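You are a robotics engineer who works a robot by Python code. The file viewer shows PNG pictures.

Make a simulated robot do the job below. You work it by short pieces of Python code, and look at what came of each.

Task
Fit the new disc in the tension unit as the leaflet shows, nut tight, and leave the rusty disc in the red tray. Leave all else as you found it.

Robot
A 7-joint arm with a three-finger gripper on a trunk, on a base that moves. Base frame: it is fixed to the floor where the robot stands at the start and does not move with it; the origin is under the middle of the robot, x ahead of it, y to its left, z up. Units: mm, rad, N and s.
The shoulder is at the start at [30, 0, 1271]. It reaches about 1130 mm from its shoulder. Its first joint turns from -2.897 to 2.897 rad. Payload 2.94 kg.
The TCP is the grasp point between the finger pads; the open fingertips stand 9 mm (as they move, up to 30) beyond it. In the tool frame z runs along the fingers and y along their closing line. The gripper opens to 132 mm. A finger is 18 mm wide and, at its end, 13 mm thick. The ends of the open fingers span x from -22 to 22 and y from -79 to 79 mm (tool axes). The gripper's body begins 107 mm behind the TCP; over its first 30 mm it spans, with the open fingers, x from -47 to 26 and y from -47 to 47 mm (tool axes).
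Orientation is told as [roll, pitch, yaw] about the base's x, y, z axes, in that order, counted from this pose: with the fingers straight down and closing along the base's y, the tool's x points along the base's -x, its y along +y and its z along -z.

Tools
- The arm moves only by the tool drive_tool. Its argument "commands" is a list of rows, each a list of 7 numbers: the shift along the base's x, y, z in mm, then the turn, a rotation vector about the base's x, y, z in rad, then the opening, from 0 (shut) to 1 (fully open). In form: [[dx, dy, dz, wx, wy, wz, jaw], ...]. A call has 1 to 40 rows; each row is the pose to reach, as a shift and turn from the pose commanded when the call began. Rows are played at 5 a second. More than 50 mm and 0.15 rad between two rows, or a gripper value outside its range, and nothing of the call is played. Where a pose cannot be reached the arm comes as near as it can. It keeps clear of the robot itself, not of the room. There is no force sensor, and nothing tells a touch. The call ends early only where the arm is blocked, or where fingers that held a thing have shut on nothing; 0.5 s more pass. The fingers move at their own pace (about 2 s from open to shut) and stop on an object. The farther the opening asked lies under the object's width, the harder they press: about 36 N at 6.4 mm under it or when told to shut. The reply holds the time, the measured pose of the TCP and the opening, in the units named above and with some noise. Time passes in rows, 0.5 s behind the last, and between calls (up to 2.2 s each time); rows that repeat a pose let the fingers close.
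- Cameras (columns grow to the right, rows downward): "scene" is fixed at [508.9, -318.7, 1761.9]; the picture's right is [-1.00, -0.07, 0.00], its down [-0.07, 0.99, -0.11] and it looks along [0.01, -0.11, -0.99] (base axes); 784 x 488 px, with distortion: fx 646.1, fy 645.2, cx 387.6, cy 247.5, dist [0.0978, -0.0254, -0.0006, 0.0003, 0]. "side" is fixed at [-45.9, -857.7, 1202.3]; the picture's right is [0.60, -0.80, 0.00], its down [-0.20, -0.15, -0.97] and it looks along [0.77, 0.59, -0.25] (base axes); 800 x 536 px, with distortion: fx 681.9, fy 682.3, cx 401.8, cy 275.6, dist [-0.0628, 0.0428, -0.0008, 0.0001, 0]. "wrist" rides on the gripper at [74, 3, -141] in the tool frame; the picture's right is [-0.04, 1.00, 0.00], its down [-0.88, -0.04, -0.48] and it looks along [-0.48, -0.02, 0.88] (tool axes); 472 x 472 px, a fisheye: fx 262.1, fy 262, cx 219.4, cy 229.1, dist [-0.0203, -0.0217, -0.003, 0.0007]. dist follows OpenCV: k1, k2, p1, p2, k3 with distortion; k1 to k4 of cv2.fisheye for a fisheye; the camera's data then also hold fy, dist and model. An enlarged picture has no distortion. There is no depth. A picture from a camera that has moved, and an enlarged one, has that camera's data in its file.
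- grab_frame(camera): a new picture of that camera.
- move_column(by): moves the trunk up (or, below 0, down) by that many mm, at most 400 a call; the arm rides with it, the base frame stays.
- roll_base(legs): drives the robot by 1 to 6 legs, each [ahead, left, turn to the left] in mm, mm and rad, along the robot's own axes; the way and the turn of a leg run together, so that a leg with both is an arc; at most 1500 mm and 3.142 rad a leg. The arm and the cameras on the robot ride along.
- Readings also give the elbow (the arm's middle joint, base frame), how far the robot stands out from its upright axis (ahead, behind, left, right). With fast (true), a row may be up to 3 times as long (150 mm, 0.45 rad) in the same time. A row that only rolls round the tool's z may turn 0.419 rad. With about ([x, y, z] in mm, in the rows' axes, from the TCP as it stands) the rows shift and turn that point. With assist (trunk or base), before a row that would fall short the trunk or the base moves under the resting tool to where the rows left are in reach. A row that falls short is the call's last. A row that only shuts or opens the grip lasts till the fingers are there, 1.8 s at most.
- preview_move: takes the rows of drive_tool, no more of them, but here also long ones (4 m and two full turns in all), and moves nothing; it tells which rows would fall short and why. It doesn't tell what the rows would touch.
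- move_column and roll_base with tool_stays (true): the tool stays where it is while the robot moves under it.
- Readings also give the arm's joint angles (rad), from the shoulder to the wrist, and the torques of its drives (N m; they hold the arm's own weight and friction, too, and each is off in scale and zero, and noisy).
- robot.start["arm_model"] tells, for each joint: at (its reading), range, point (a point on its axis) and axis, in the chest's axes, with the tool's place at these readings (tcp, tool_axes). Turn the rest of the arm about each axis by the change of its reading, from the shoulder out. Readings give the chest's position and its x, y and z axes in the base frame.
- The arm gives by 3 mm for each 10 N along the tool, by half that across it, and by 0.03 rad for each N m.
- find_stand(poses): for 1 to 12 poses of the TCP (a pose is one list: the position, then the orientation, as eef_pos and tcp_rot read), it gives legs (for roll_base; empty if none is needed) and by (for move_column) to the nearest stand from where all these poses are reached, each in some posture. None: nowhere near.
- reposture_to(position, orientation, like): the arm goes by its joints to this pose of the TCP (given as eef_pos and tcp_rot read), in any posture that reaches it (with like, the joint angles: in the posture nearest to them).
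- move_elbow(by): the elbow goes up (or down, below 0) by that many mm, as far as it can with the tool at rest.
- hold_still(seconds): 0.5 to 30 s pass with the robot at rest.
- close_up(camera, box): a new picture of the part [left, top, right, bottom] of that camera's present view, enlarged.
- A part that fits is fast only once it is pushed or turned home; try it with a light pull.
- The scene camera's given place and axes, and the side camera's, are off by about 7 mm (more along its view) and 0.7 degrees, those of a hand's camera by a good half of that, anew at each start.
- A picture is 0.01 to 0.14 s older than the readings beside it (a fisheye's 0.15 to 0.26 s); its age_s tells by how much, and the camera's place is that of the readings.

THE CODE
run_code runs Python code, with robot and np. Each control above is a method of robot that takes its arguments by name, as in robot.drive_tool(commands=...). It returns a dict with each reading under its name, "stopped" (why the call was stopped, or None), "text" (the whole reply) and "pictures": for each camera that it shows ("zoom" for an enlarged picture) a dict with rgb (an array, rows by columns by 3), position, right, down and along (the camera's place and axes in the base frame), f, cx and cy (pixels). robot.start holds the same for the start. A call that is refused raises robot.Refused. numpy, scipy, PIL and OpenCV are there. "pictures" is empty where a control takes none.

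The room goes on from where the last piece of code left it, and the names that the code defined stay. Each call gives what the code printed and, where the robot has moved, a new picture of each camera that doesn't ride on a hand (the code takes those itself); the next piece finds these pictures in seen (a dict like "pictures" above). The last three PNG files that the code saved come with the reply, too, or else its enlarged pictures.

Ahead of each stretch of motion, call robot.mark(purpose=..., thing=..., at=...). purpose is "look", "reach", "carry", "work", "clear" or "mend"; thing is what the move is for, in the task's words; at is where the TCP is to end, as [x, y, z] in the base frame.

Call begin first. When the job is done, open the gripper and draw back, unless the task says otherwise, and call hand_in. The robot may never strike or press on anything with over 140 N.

Request:
begin()

```text
The code runs in /workdir/runs/start0.
time: 0.0
eef_pos: [212.2, -475.4, 1057.8]
tcp_rot: [0.001, 0.002, 0.0]
gripper_width: 132.3
joint angles: [1.206, 0.225, 0.468, 1.803, 0.0, 0.642, -1.206]
joint torques: [-0.63, -23.71, -18.87, -10.01, -0.11, 0.21, -0.05]
elbow: [109.4, -207.7, 1634.0]
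trunk travel left (down, up): [-334.0, 206.0]
robot x, y, heading: [-0.5, 0.8, -0.001]
stands out: [270.0, 270.0, 270.0, 565.0]
chest position: [3.0, -4.5, 1269.2]
chest axes: [[1.0, 0.0, -0.0019], [0.0, 1.0, 0.0027], [0.0019, -0.0027, 1.0]]
at 0 s; pictures: scene, side
```

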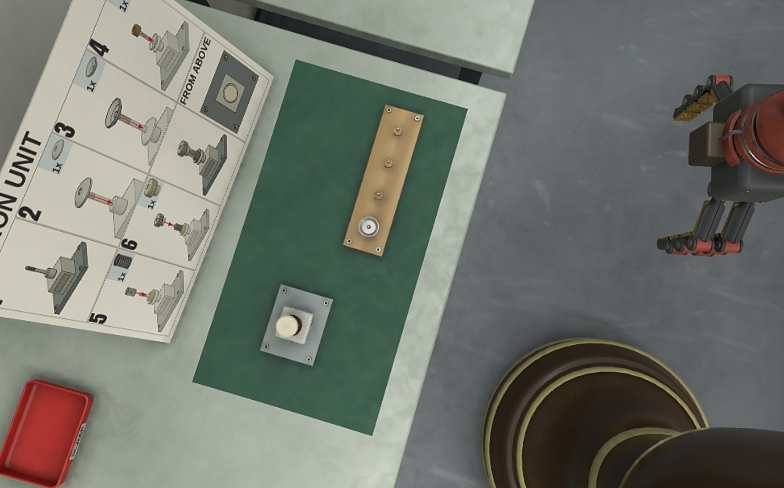

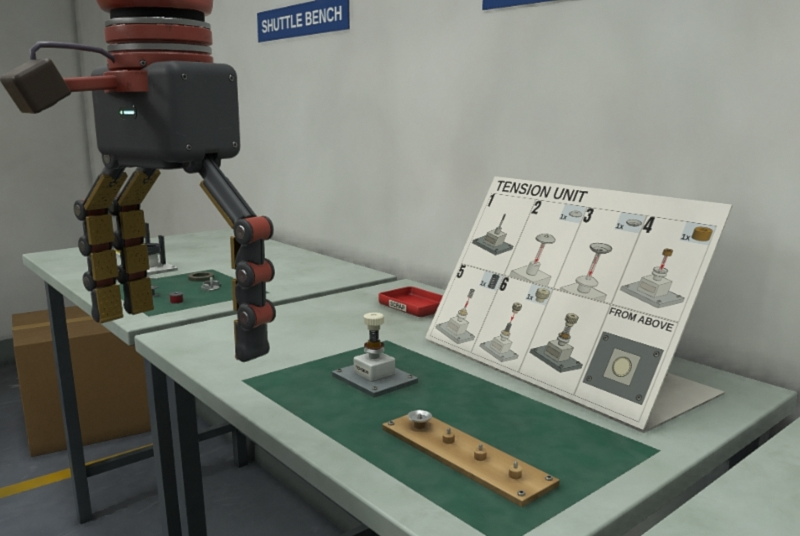

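```python
from PIL import Image
print(robot.start.keys())
print(robot.start['text'])
print(robot.start['arm_model'])
def cu(cam, box, name):
    r = robot.close_up(camera=cam, box=box)
    p = r['pictures']['zoom']
    Image.fromarray(p['rgb']).save(name)
    return p
p=cu('side',[420,165,740,440],'a.png'); print(p['rgb'].shape, {k:v for k,v in p.items() if k!='rgb'})
p=cu('side',[320,295,430,405],'b.png')
p=cu('side',[375,395,565,515],'c.png')
```

```text
dict_keys(['stopped', 'text', 'time', 'eef_pos', 'tcp_rot', 'gripper_width', 'joint angles', 'joint torques', 'elbow', 'trunk travel left (down, up)', 'robot x, y, heading', 'stands out', 'chest position', 'chest axes', 'pictures', 'arm_model'])
time: 0.0
eef_pos: [212.2, -475.4, 1057.8]
tcp_rot: [0.001, 0.002, 0.0]
gripper_width: 132.3
joint angles: [1.206, 0.225, 0.468, 1.803, 0.0, 0.642, -1.206]
joint torques: [-0.63, -23.71, -18.87, -10.01, -0.11, 0.21, -0.05]
elbow: [109.4, -207.7, 1634.0]
trunk travel left (down, up): [-334.0, 206.0]
robot x, y, heading: [-0.5, 0.8, -0.001]
stands out: [270.0, 270.0, 270.0, 565.0]
chest position: [3.0, -4.5, 1269.2]
chest axes: [[1.0, 0.0, -0.0019], [0.0, 1.0, 0.0027], [0.0019, -0.0027, 1.0]]
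{'at': [1.20637, 0.2248, 0.4681, 1.80362, 0.00035, 0.64315, -1.20672], 'range': [[-2.86234, 2.86234], [-1.46608, 2.05949], [-0.45379, 1.65806], [0.03491, 2.56563], [-2.86234, 2.86234], [-2.00713, 2.00713], [-3.00197, 3.00197]], 'point': [[27.9, 2.9, -176.9], [27.6, 3.4, 1.1], [44.9, -42.6, 219.2], [107.0, -205.6, 365.3], [147.3, -311.0, 285.0], [207.8, -469.3, 61.3], [208.0, -469.6, -8.7]], 'axis': [[0.0019, -0.0027, -1.0], [0.9343, 0.3564, 0.0008], [0.9343, 0.3564, 0.0008], [0.9343, 0.3564, 0.0008], [0.2158, -0.5638, -0.7972], [0.9344, 0.3562, 0.001], [0.0027, -0.0043, -1.0]], 'slides': [False, False, False, False, False, False, False], 'tcp': [208.5, -470.4, -206.7], 'tool_axes': [[-1.0, -0.0001, -0.0027], [-0.0001, 1.0, -0.0043], [0.0027, -0.0043, -1.0]]}
(538, 800, 3) {'position': array([ -45.9, -857.7, 1202.3]), 'right': array([ 0.6046, -0.7966,  0.    ]), 'down': array([-0.1976, -0.15  , -0.9688]), 'along': array([ 0.7717,  0.5857, -0.248 ]), 'f': 1313.6, 'cx': 51.3, 'cy': 215.5, 'age_s': 0.092}
at 0 s; pictures: a.png, b.png, c.png
```

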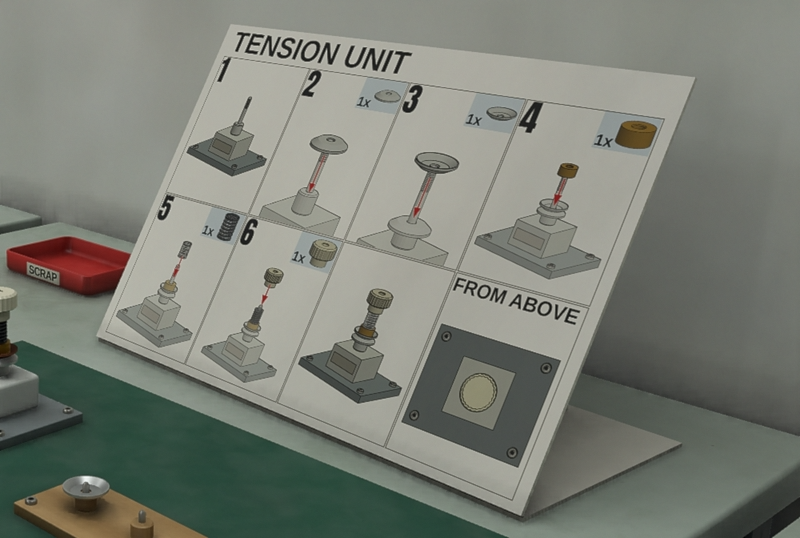

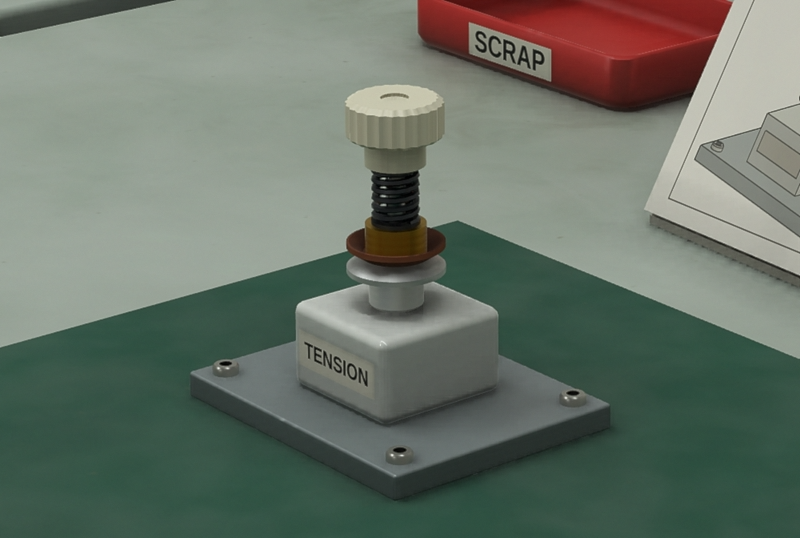

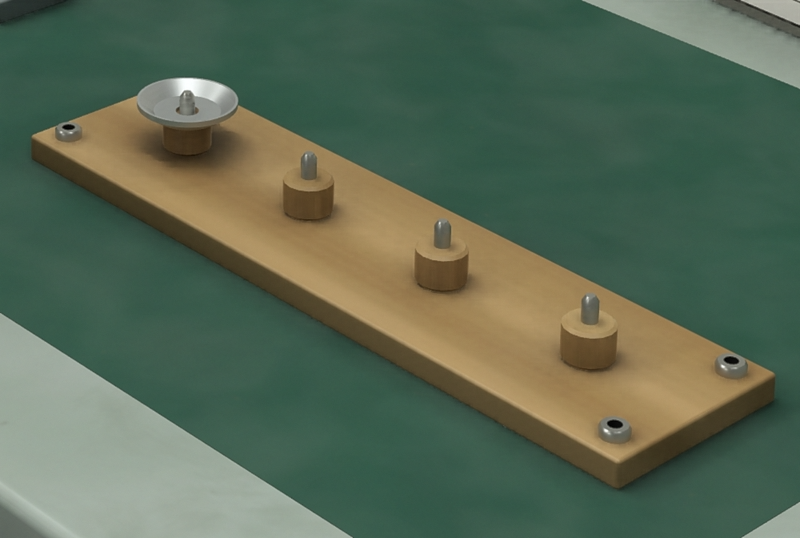

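```python
p=cu('side',[505,195,650,305],'a.png')
p=cu('side',[430,260,610,380],'b.png')
p=cu('scene',[0,0,290,350],'c.png')
```

```text
at 0 s; pictures: a.png, b.png, c.png
```

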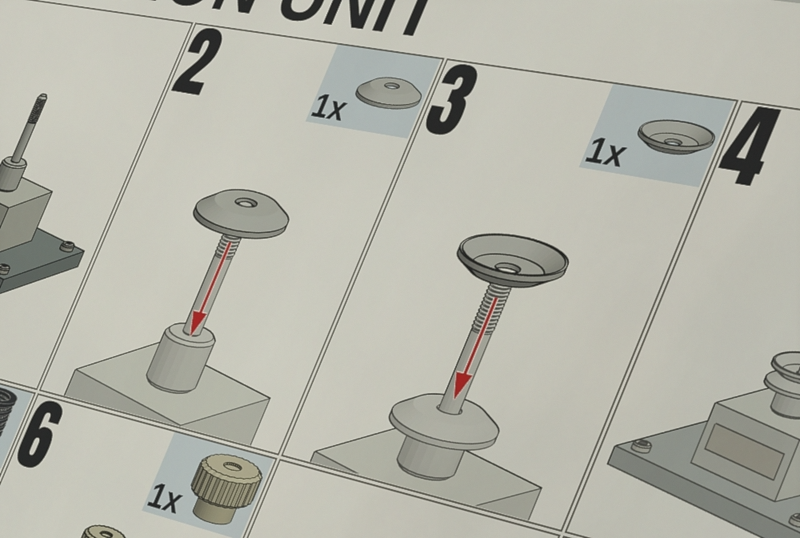

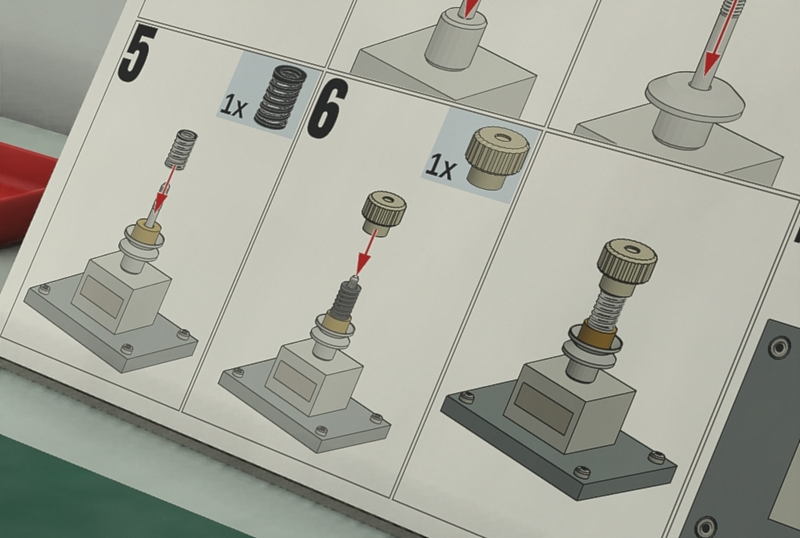

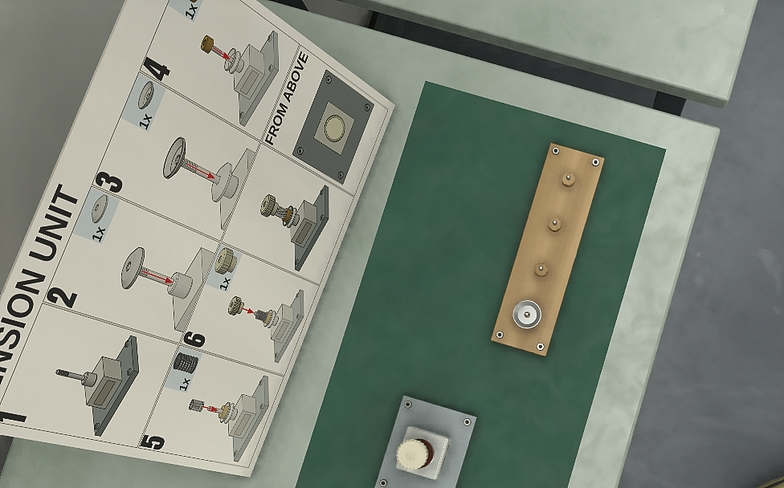

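```python
pU=cu('scene',[240,275,355,375],'a.png'); print({k:v for k,v in pU.items() if k!='rgb'})
pB=cu('scene',[320,95,450,265],'b.png'); print({k:v for k,v in pB.items() if k!='rgb'})
r=robot.grab_frame(camera='wrist'); w=r['pictures']['wrist']; Image.fromarray(w['rgb']).save('c.png'); print({k:v for k,v in w.items() if k!='rgb'})
print(r['text'])
```

```text
{'position': array([ 508.9, -318.7, 1761.9]), 'right': array([-0.9975, -0.0704,  0.    ]), 'down': array([-0.07  ,  0.9917, -0.1081]), 'along': array([ 0.0076, -0.1079, -0.9941]), 'f': 3163.2, 'cx': 831.1, 'cy': -134.4, 'age_s': 0.105}
{'position': array([ 508.9, -318.7, 1761.9]), 'right': array([-0.9975, -0.0704,  0.    ]), 'down': array([-0.07  ,  0.9917, -0.1081]), 'along': array([ 0.0076, -0.1079, -0.9941]), 'f': 1863.4, 'cx': 399.3, 'cy': 437.7, 'age_s': 0.105}
{'position': array([ 137.2, -472.9, 1199.5]), 'right': array([ 4.280e-02,  9.991e-01, -5.000e-04]), 'down': array([ 0.8793, -0.0374,  0.4748]), 'along': array([ 0.4744, -0.0208, -0.88  ]), 'f': 262.1, 'cx': 219.4, 'cy': 229.1, 'fy': 262.0, 'dist': array([-0.0203, -0.0217, -0.003 ,  0.0007]), 'model': 'fisheye', 'age_s': 0.247}
taken
at 0 s; pictures: a.png, b.png, c.png
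```

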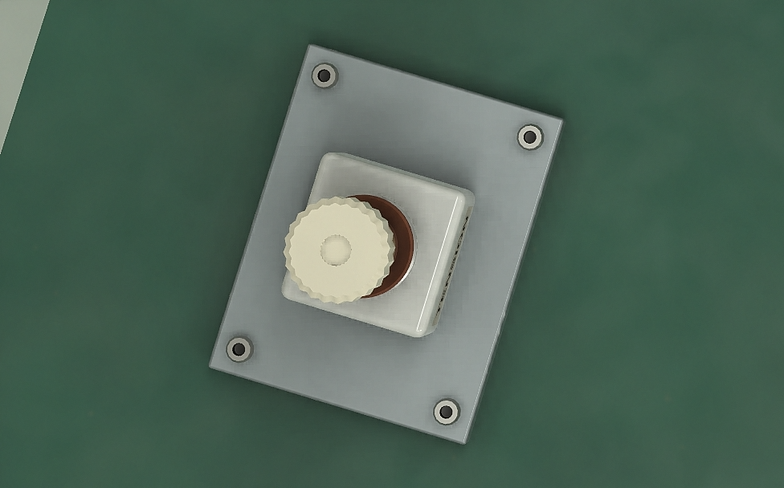

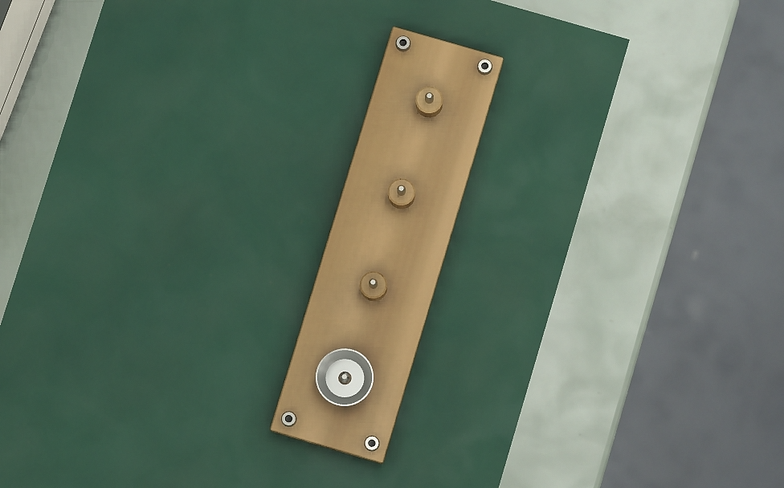

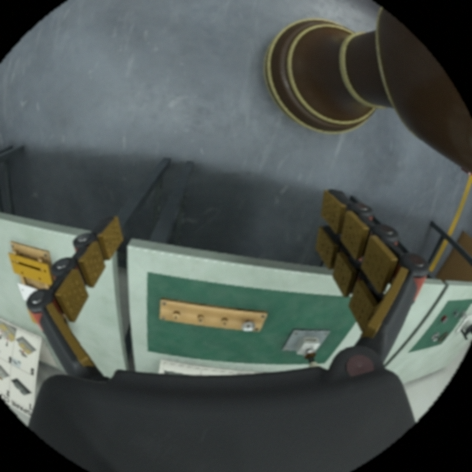

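```python
import cv2, pickle
def cu(cam, box, name=None):
    r = robot.close_up(camera=cam, box=box)
    p = r['pictures']['zoom']
    if name: Image.fromarray(p['rgb']).save(name)
    return p
def ray(p,u,v):
    d = np.array(p['along'])+np.array(p['right'])*(u-p['cx'])/p['f']+np.array(p['down'])*(v-p['cy'])/p.get('fy',p['f'])
    return np.array(p['position'],float), d/np.linalg.norm(d)
def tri(*rs):
    A=np.zeros((3,3));b=np.zeros(3)
    for o,d in rs:
        M=np.eye(3)-np.outer(d,d);A+=M;b+=M@o
    x=np.linalg.solve(A,b)
    return x,[float(np.linalg.norm(np.cross(x-o,d))) for o,d in rs]
def proj(p,X):
    d=np.array(X,float)-p['position']; z=d@p['along']
    return np.array([p['cx']+p['f']*(d@p['right'])/z,p['cy']+p.get('fy',p['f'])*(d@p['down'])/z])
def onz(p,u,v,z):
    o,d=ray(p,u,v); return o+d*(z-o[2])/d[2]
np.set_printoptions(precision=2,suppress=True)
sU=cu('side',[320,295,430,405],'a.png'); sB=cu('side',[375,395,565,515])
print({k:v for k,v in sU.items() if k!='rgb'})
for n,a,b in [('scrF',(530,137),(399,451)),('scrL',(446,412),(225,364)),('scrR',(324,75),(573,394)),('nut',(336,250),(395,96))]:
    print(n,*tri(ray(pU,*a),ray(sU,*b)))
for n,a,b in [('s1',(372,443),(68,128)),('s2',(484.5,66),(615,425)),('s3',(403,43),(731,360)),('p0',(344.5,376),(187,91)),('p1',(373,282),(309,153)),('p2',(401,188),(443,221)),('p3',(429,95),(590,295))]:
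    print(n,*tri(ray(pB,*a),ray(sB,*b)))
Image.fromarray(sU['rgb'][70:330,300:490]).resize((760,1040),Image.BICUBIC).save('a.png')
sP=cu('side',[390,390,490,460]); Image.fromarray(sP['rgb']).save('b.png')
pP=cu('scene',[330,175,420,255],'c.png')
```

```text
{'position': array([ -45.9, -857.7, 1202.3]), 'right': array([ 0.6, -0.8,  0. ]), 'down': array([-0.2 , -0.15, -0.97]), 'along': array([ 0.77,  0.59, -0.25]), 'f': 3320.6, 'cx': 530.9, 'cy': -94.4, 'age_s': 0.092}
scrF [ 595.35 -330.88  838.89] [3.535665184257655, 3.5356651842577773]
scrL [ 613.43 -250.81  838.13] [3.105071036583, 3.10507103658281]
scrR [ 656.57 -344.25  838.47] [3.904233236898493, 3.9042332368982695]
nut [ 636.17 -296.57  922.  ] [3.2352668552111026, 3.2352668552113655]
s1 [ 526.81 -412.2   840.6 ] [3.8040981740301407, 3.8040981740300417]
s2 [ 483.28 -605.85  843.33] [5.317531229645434, 5.3175312296455095]
s3 [ 525.32 -614.7   843.12] [5.507760214072262, 5.507760214071847]
p0 [ 542.18 -442.37  854.89] [4.203226310958555, 4.203226310958691]
p1 [ 531.55 -489.78  855.23] [4.415926609787067, 4.415926609787089]
p2 [ 520.92 -537.38  855.77] [4.890708245786305, 4.890708245786102]
p3 [ 510.15 -584.75  856.66] [5.430829554321845, 5.430829554321876]
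at 0 s; pictures: a.png, b.png, c.png
```

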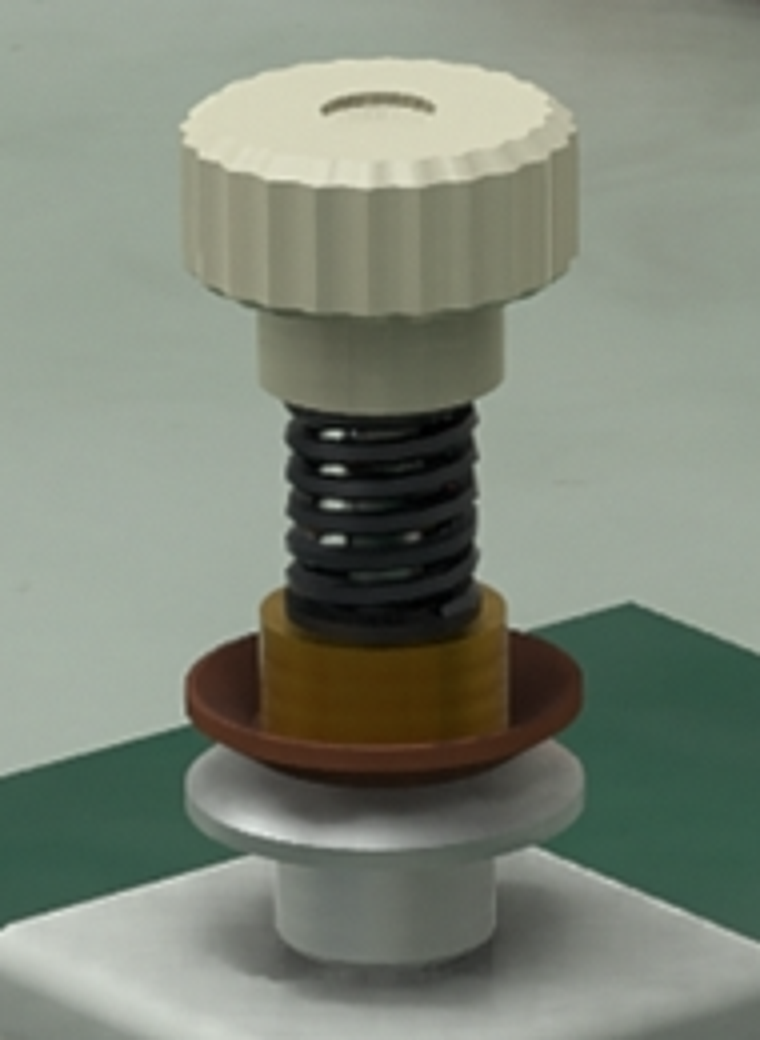

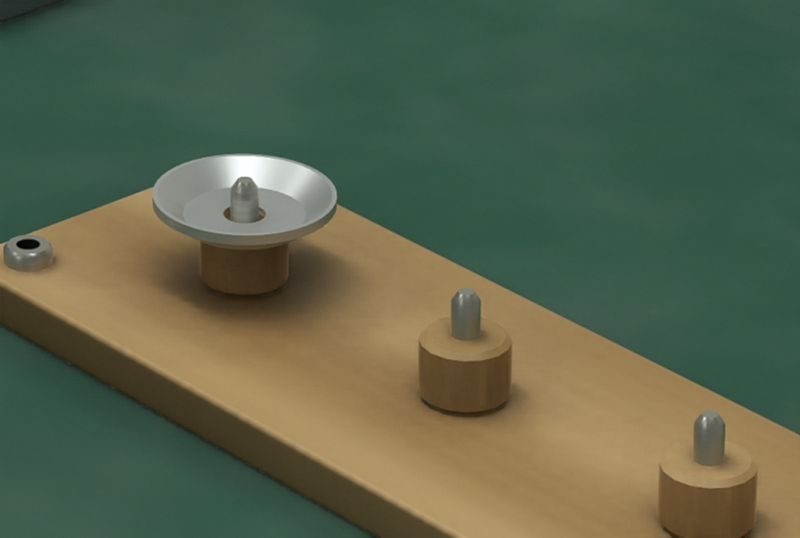

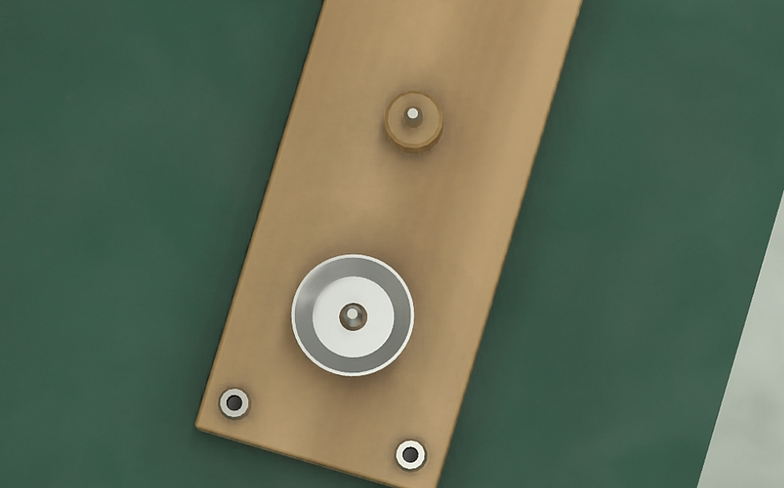

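```python
sG=cu('side',[60,150,300,375],'a.png')
pG=cu('scene',[640,60,784,270],'b.png')
wG=cu('wrist',[140,250,350,400],'c.png'); print({k:v for k,v in wG.items() if k!='rgb'}, wG['rgb'].shape)
```

```text
{'position': array([ 137.2, -472.9, 1199.5]), 'right': array([ 0.04,  1.  , -0.  ]), 'down': array([ 0.88, -0.04,  0.47]), 'along': array([ 0.47, -0.02, -0.88]), 'f': 445.3, 'cx': 168.3, 'cy': 19.3, 'age_s': 0.247} (472, 472, 3)
at 0 s; pictures: a.png, b.png, c.png
```

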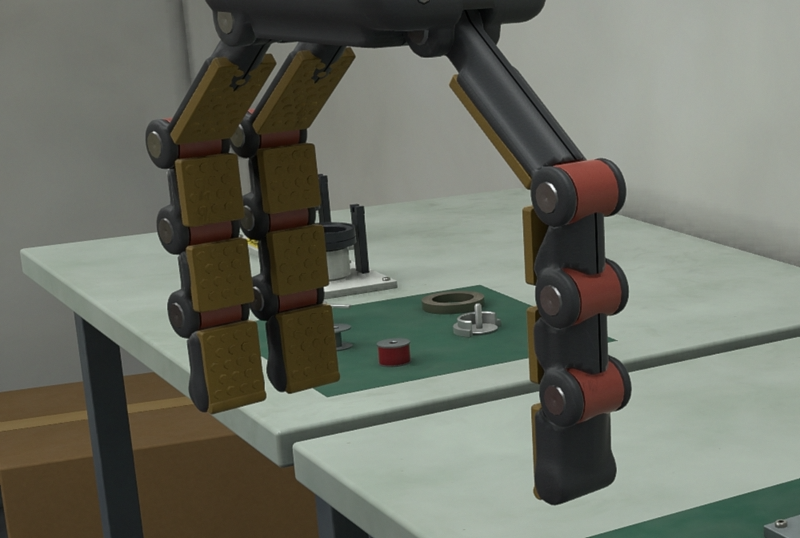

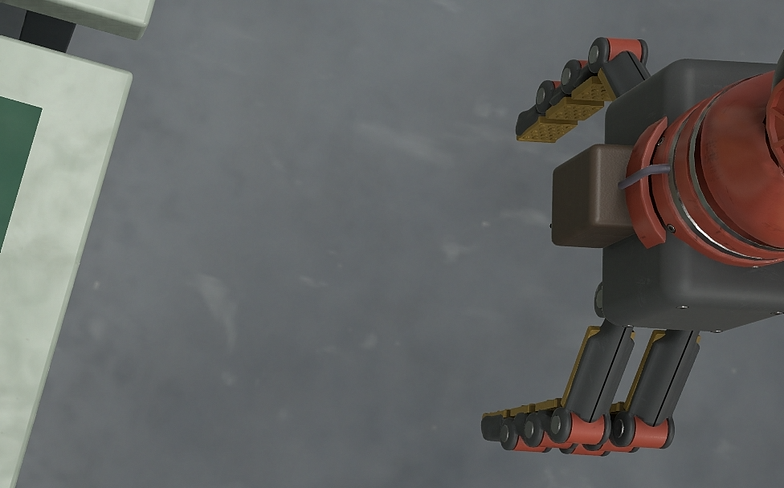

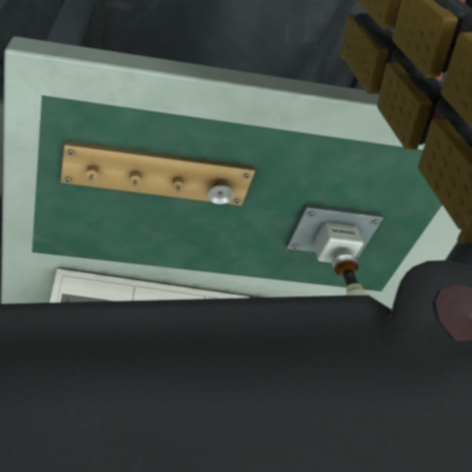

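```python
from scipy.spatial.transform import Rotation as Rot
from scipy.optimize import least_squares
R0=np.diag([-1.,1,-1])
def Rtool(rpy): return Rot.from_euler('xyz',rpy).as_matrix()@R0
CAMS=['scene','side','wrist']
def campose(p,dl):
    R=np.array([p['right'],p['down'],p['along']],float).T
    U,_,Vt=np.linalg.svd(R);R=U@Vt
    return np.array(p['position'],float)+R@dl[:3], R@Rot.from_rotvec(dl[3:]).as_matrix()
def projc(p,dl,X):
    o,R=campose(p,dl); c=(np.atleast_2d(X)-o)@R
    x=c[:,0]/c[:,2];y=c[:,1]/c[:,2]
    if 'dist' in p and p['dist'] is not None:
        k=p['dist']
        if p.get('model')=='fisheye':
            r=np.hypot(c[:,0],c[:,1]);t=np.arctan2(r,c[:,2]);td=t*(1+k[0]*t**2+k[1]*t**4+k[2]*t**6+k[3]*t**8)
            x=c[:,0]/r*td;y=c[:,1]/r*td
        else:
            r2=x*x+y*y;s=1+k[0]*r2+k[1]*r2**2+k[4]*r2**3
            x,y=x*s+2*k[2]*x*y+k[3]*(r2+2*x*x), y*s+k[2]*(r2+2*y*y)+2*k[3]*x*y
    out=np.stack([p['cx']+p['f']*x,p['cy']+p.get('fy',p['f'])*y],1)
    return out[0] if np.ndim(X)==1 else out
def meta(p): return {k:v for k,v in p.items() if k!='rgb'}
OBS=[]  # cam,pic,name,uv,sigma,pose(None for fixed points)
def ob(cam,p,name,uv,s=1.0,pose=None): OBS.append((cam,meta(p),name,np.array(uv,float),s,pose))
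PTS={}; PRI={}
for n,a,b in [('scrF',(530,137),(399,451)),('scrL',(446,412),(225,364)),('scrR',(324,75),(573,394)),('nut',(336,250),(395,96))]:
    ob('scene',pU,n,a);ob('side',sU,n,b);PTS[n]=tri(ray(pU,*a),ray(sU,*b))[0]
for n,a,b in [('s1',(372,443),(68,128)),('s2',(484.5,66),(615,425)),('s3',(403,43),(731,360)),('p0',(344.5,376),(187,91)),('p1',(373,282),(309,153)),('p2',(401,188),(443,221)),('p3',(429,95),(590,295))]:
    ob('scene',pB,n,a);ob('side',sB,n,b);PTS[n]=tri(ray(pB,*a),ray(sB,*b))[0]
S0=robot.start['pictures']['scene'];D0=robot.start['pictures']['side']
for n,a,b,c in [('m1',(467.5,109),None,(42,96)),('m2',(296,59.5),(659,451),(33,252)),('m3',(372.5,435.5),(242,380),None)]:
    ob('scene',S0,n,a,1)
    if b: ob('side',D0,n,b,1)
    if c: ob('wrist',wG,n,c,1)
    PTS[n]=onz(S0,*a,828)
for n,c in [('s1',(246.5,176)),('s2',(71,152.5)),('s3',(68,180)),('scrF',(311,213)),('scrL',(374,220)),('scrR',(294,246))]: ob('wrist',wG,n,c,1)
P0=(np.array(robot.start['eef_pos']),Rtool(robot.start['tcp_rot']))
for n,t,obs in [('A_o',(22,66.1,9),[('side',sG,(212,412))]),('A_i',(4,66.1,9),[('side',sG,(266,402))]),('B_i',(-4,66.1,9),[('side',sG,(290,392))]),('B_o',(-22,66.1,9),[('side',sG,(339,382)),('scene',pG,(483,415))]),('C_m',(-9,-66.1,9),[('scene',pG,(517,140.5))]),('C_p',(9,-66.1,9),[('scene',pG,(553,142)),('side',sG,(533,497))])]:
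    PTS[n]=np.array(t,float);PRI[n]=(np.array(t,float),0.7)
    for cam,p,uv in obs: ob(cam,p,n,uv,2.5,P0)
LEVEL=[['scrF','scrL','scrR'],['s1','s2','s3'],['p0','p1','p2','p3'],['m1','m2','m3']]
DL={c:np.zeros(6) for c in CAMS}
EXTRA=[]
def BA(verbose=True):
    names=list(PTS)
    def unpack(x):
        return {c:x[6*i:6*i+6]*np.array([1,1,1,1e-3,1e-3,1e-3]) for i,c in enumerate(CAMS)},{n:x[18+3*i:21+3*i] for i,n in enumerate(names)}
    def res(x,det=False):
        dl,P=unpack(x);r=[];D=[]
        for cam,p,n,uv,s,pose in OBS:
            X=P[n] if pose is None else pose[0]+pose[1]@P[n]
            e=(projc(p,dl[cam],X)-uv);r+=list(e/s);D.append((cam,n,e,s))
        if det: return D
        for c in CAMS:
            k=0.55 if c=='wrist' else 1
            r+=list(dl[c]/(k*np.array([5,5,8,.009,.009,.009])))
        for n,(t,s) in PRI.items(): r+=list((P[n]-t)/s)
        for g in LEVEL:
            z=np.array([P[n][2] for n in g]);r+=list((z-z.mean())/0.2)
        for f in EXTRA: r+=list(f(P))
        return np.array(r)
    x0=np.concatenate([DL[c]*np.array([1,1,1,1e3,1e3,1e3]) for c in CAMS]+[PTS[n] for n in names])
    s=least_squares(res,x0,loss='soft_l1',f_scale=2)
    dl,P=unpack(s.x);DL.update(dl);PTS.update(P)
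    sd=np.sqrt(np.diag(np.linalg.pinv(s.jac.T@s.jac)))
    if verbose:
        print('cost',s.cost,len(s.fun))
        for i,c in enumerate(CAMS): print(c,s.x[6*i:6*i+6],sd[6*i:6*i+6])
        for i,n in enumerate(names): print(n,P[n],sd[18+3*i:21+3*i])
        for cam,n,e,sg in res(s.x,True):
            if np.abs(e).max()>2*sg: print('big',cam,n,e)
BA()
print(robot.preview_move(commands=[[424,178,-55,0,0,-2.49,0.36]])['text'])
```

```text
cost 7.912865741804793 135
scene [ -4.96   6.09   1.42 -11.36  -9.54   5.02] [4.32 3.56 5.08 4.62 5.43 3.78]
side [-0.14  2.46 -0.96  4.46  3.01 -0.34] [2.02 1.56 3.32 3.5  3.85 2.86]
wrist [ 0.48 -1.06  0.55  1.45  3.94  1.4 ] [2.06 1.92 2.15 3.7  3.52 3.46]
scrF [ 611.39 -316.5   830.76] [3.3  2.18 2.81]
scrL [ 629.7  -235.5   830.74] [3.57 2.62 2.84]
scrR [ 673.22 -330.64  830.76] [3.75 2.29 2.86]
nut [ 651.49 -283.07  916.93] [3.45 2.25 2.36]
s1 [ 542.09 -398.4   831.25] [2.71 1.77 2.46]
s2 [ 497.97 -595.13  831.26] [2.36 1.79 2.44]
s3 [ 540.56 -604.51  831.33] [2.64 1.95 2.47]
p0 [ 557.53 -429.22  845.57] [2.75 1.73 2.38]
p1 [ 546.69 -477.45  845.52] [2.64 1.68 2.37]
p2 [ 535.83 -525.77  845.5 ] [2.55 1.7  2.36]
p3 [ 524.98 -573.8   845.55] [2.48 1.78 2.36]
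m1 [ 425.01 -616.74  821.4 ] [2.24 2.02 2.91]
m2 [ 683.14 -674.56  821.39] [3.87 2.73 2.91]
m3 [ 532.97 -136.03  821.39] [3.3  3.37 2.91]
A_o [21.8  66.07  8.77] [0.59 0.66 0.58]
A_i [ 4.08 66.04  9.33] [0.59 0.66 0.59]
B_i [-4.09 66.11  8.82] [0.59 0.66 0.58]
B_o [-21.64  66.03   9.16] [0.59 0.62 0.58]
C_m [ -8.94 -66.1    8.97] [0.64 0.64 0.69]
C_p [  8.8  -66.08   8.85] [0.58 0.61 0.56]
every row is in reach
at 0 s; pictures: scene, side
```

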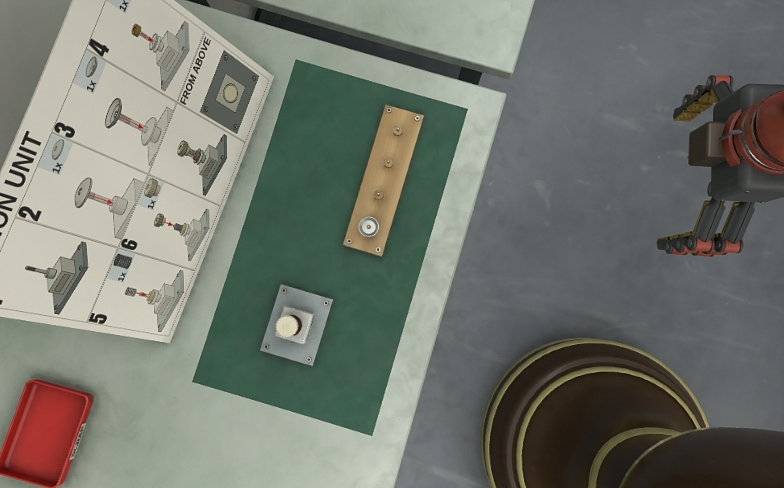

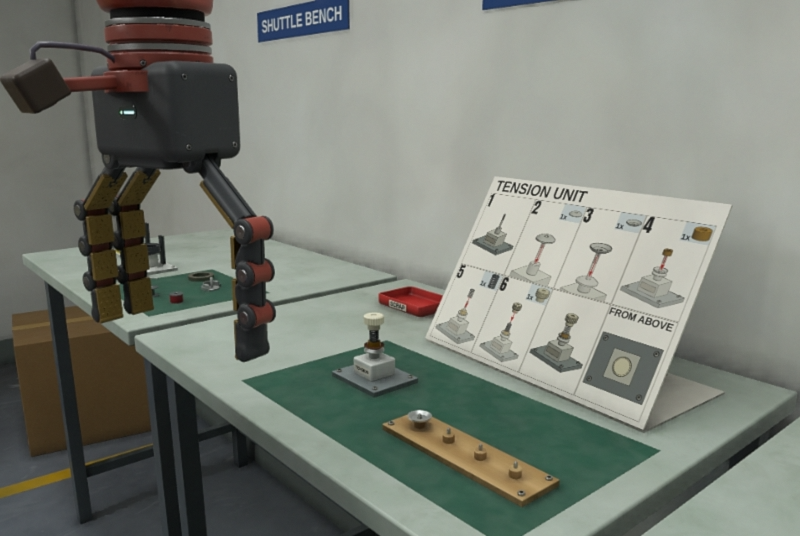

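```python
BOXU=[330,300,418,360]
refU=cu('side',BOXU); print(meta(refU))
refT=cu('side',[360,270,460,335]); refTs=cu('scene',[0,365,130,488])
refB=cu('side',[425,410,545,490]); refBs=cu('scene',[340,110,440,215])
CMD={'p':np.array([212.2,-475.4,1057.8]),'R':Rot.identity(),'yaw':0.0,'jaw':1.0}
LOG=[]
def J(mm): return float(np.clip(mm/132.0,0,1))
def show(r):
    print('t',r['time'],'pos',r['eef_pos'],'rot',r['tcp_rot'],'w',r['gripper_width'],'stopped',r['stopped'])
    print('   cmd',CMD['p'],round(CMD['yaw'],3),'q',r['joint angles'],'tau',r['joint torques'])
def play(poses,**kw):
    """poses: list of (xyz, yaw, jaw), absolute"""
    global LAST
    rows=[[*map(float,np.array(p)-CMD['p']),0.,0.,float(y-CMD['yaw']),float(j)] for p,y,j in poses]
    r=robot.drive_tool(commands=rows,**kw)
    CMD['p']=np.array(poses[-1][0],float);CMD['yaw']=float(poses[-1][1]);CMD['jaw']=float(poses[-1][2])
    LAST=r;LOG.append((dict(CMD),{k:v for k,v in r.items() if k!='pictures'}));show(r)
    if r['stopped']: print(r['text'])
    return r
def ease(n,a=0.25):
    t=(np.arange(n)+.5)/n; v=np.minimum(1,np.minimum(t,1-t)/a); s=np.cumsum(v); return s/s[-1]
def line(p,yaw=None,jaw=None,vmax=40,wmax=0.14,start=None,nmin=2):
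    p0,y0,j0=start if start else (CMD['p'],CMD['yaw'],CMD['jaw'])
    p=np.array(p,float);yaw=y0 if yaw is None else yaw;jaw=j0 if jaw is None else jaw
    n=nmin
    while True:
        s=ease(n);ds=np.diff(np.r_[0,s]).max()
        if ds*np.linalg.norm(p-p0)<=vmax and ds*abs(yaw-y0)<=wmax: break
        n+=1
    return [(p0+(p-p0)*k,y0+(yaw-y0)*k,j0+(jaw-j0)*k) for k in s]
def pose_now(): return (np.array(LAST['eef_pos'],float),Rtool(LAST['tcp_rot']))
tgt=[652,-282,972]
robot.mark(purpose='reach',thing='nut',at=tgt)
rows=line(tgt,-2.49,J(44));print(len(rows))
r=play(rows); print(r['text'])
s1=cu('side',[320,265,430,365],'a.png')
w1=robot.grab_frame(camera='wrist')['pictures']['wrist'];Image.fromarray(w1['rgb']).resize((944,944),Image.BICUBIC).save('b.png')
w1z=cu('wrist',[150,130,300,280],'c.png')
```

```text
{'position': array([ -45.9, -857.7, 1202.3]), 'right': array([ 0.6, -0.8,  0. ]), 'down': array([-0.2 , -0.15, -0.97]), 'along': array([ 0.77,  0.59, -0.25]), 'f': 6097.2, 'cx': 648.8, 'cy': -218.4, 'age_s': 0.092}
24
t 6.1 pos [651.3, -281.5, 975.3] rot [-0.004, 0.002, -2.489] w 43.9 stopped None
   cmd [ 652. -282.  972.] -2.49 q [0.428, 0.688, 0.382, 1.3, 0.007, 0.766, 2.056] tau [-0.68, -34.75, -23.61, -10.62, 0.0, 0.07, -0.15]
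time: 6.1
eef_pos: [651.3, -281.5, 975.3]
tcp_rot: [-0.004, 0.002, -2.489]
gripper_width: 43.9
joint angles: [0.428, 0.688, 0.382, 1.3, 0.007, 0.766, 2.056]
joint torques: [-0.68, -34.75, -23.61, -10.62, 0.0, 0.07, -0.15]
elbow: [354.5, -149.2, 1512.8]
joints allow a turn about the tool's z of: [0.873, -5.061]
trunk travel left (down, up): [-334.0, 206.0]
robot x, y, heading: [-0.5, 0.8, -0.001]
stands out: [736.0, 270.0, 272.0, 342.0]
chest position: [6.5, -0.4, 1269.1]
chest axes: [[1.0, 0.0, -0.0055], [0.0, 1.0, 0.0013], [0.0055, -0.0013, 1.0]]
at 6 s; pictures: scene, side, a.png, b.png, c.png
```

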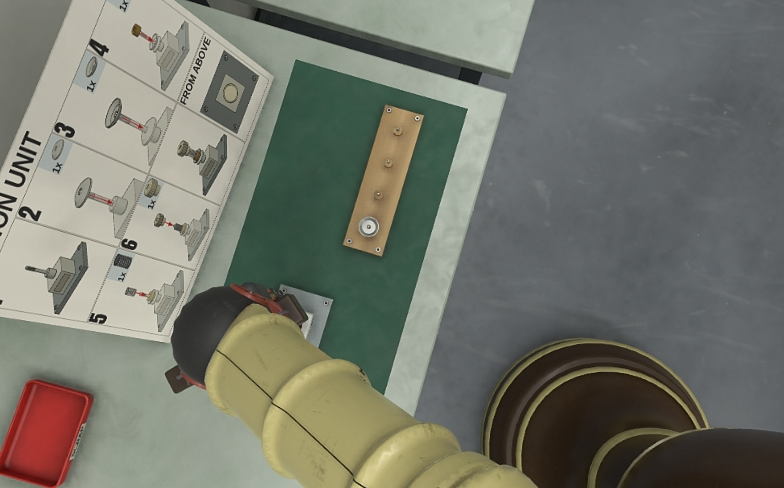

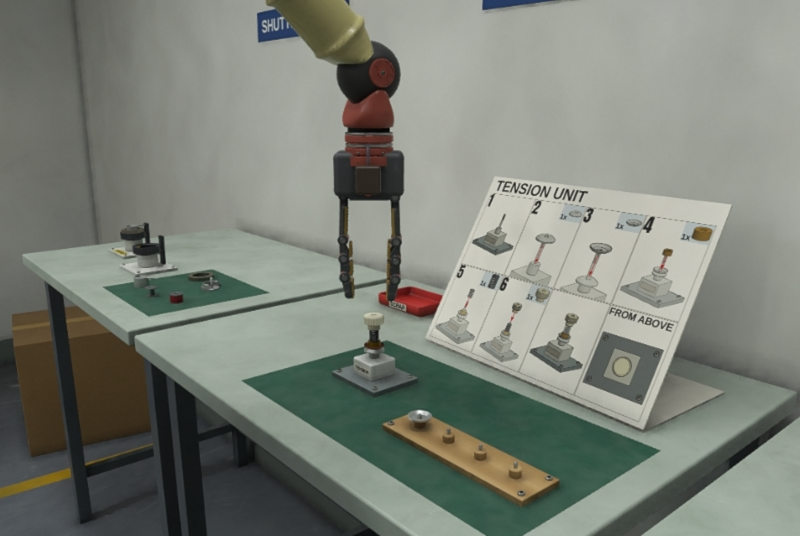

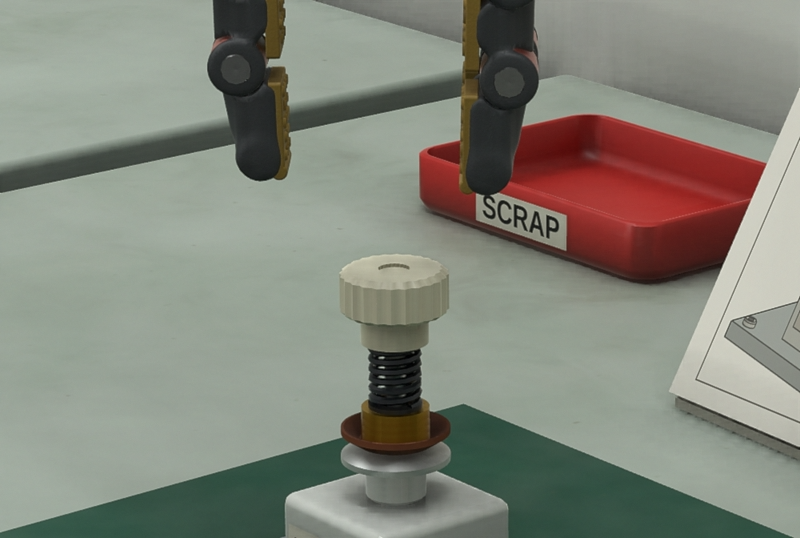

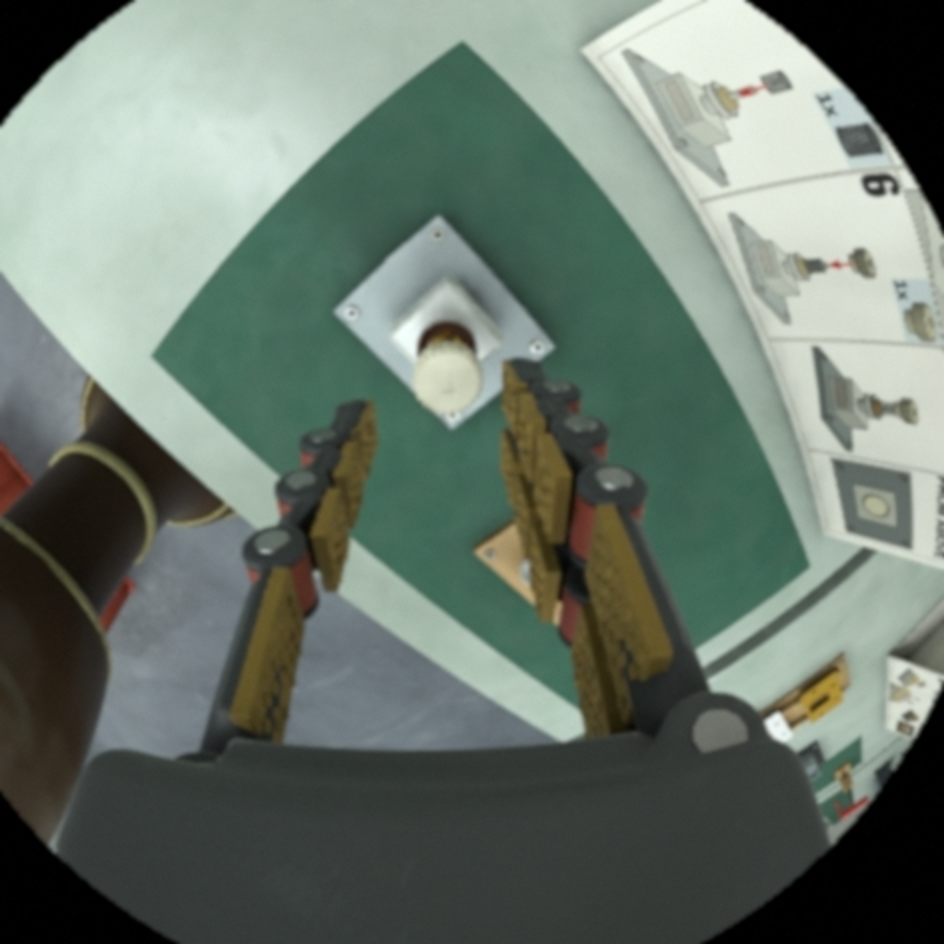

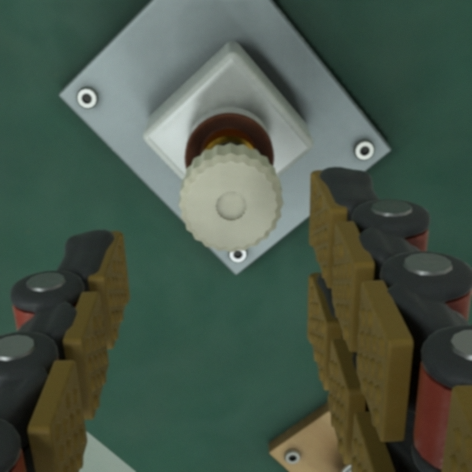

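```python
P1=pose_now()
s1b=cu('side',[310,225,435,310],'a.png')
w1y=cu('wrist',[110,150,330,300]); Image.fromarray(w1y['rgb']).resize((944,944),Image.BICUBIC).save('b.png')
w1x=cu('wrist',[160,100,285,225]); Image.fromarray(w1x['rgb']).resize((944,944),Image.BICUBIC).save('c.png')
print(meta(w1),meta(w1y),meta(w1x))
```

```text
{'position': array([ 712.1, -238. , 1114.9]), 'right': array([ 0.57, -0.82, -0.  ]), 'down': array([-0.72, -0.5 ,  0.47]), 'along': array([-0.39, -0.27, -0.88]), 'f': 262.1, 'cx': 219.4, 'cy': 229.1, 'fy': 262.0, 'dist': array([-0.02, -0.02, -0.  ,  0.  ]), 'model': 'fisheye', 'age_s': 0.244} {'position': array([ 712.1, -238. , 1114.9]), 'right': array([ 0.57, -0.82, -0.  ]), 'down': array([-0.72, -0.5 ,  0.47]), 'along': array([-0.39, -0.27, -0.88]), 'f': 506.7, 'cx': 234.4, 'cy': 245.2, 'age_s': 0.244} {'position': array([ 712.1, -238. , 1114.9]), 'right': array([ 0.57, -0.82, -0.  ]), 'down': array([-0.72, -0.5 ,  0.47]), 'along': array([-0.39, -0.27, -0.88]), 'f': 873.7, 'cx': 223.4, 'cy': 485.3, 'age_s': 0.244}
at 6 s; pictures: a.png, b.png, c.png
```

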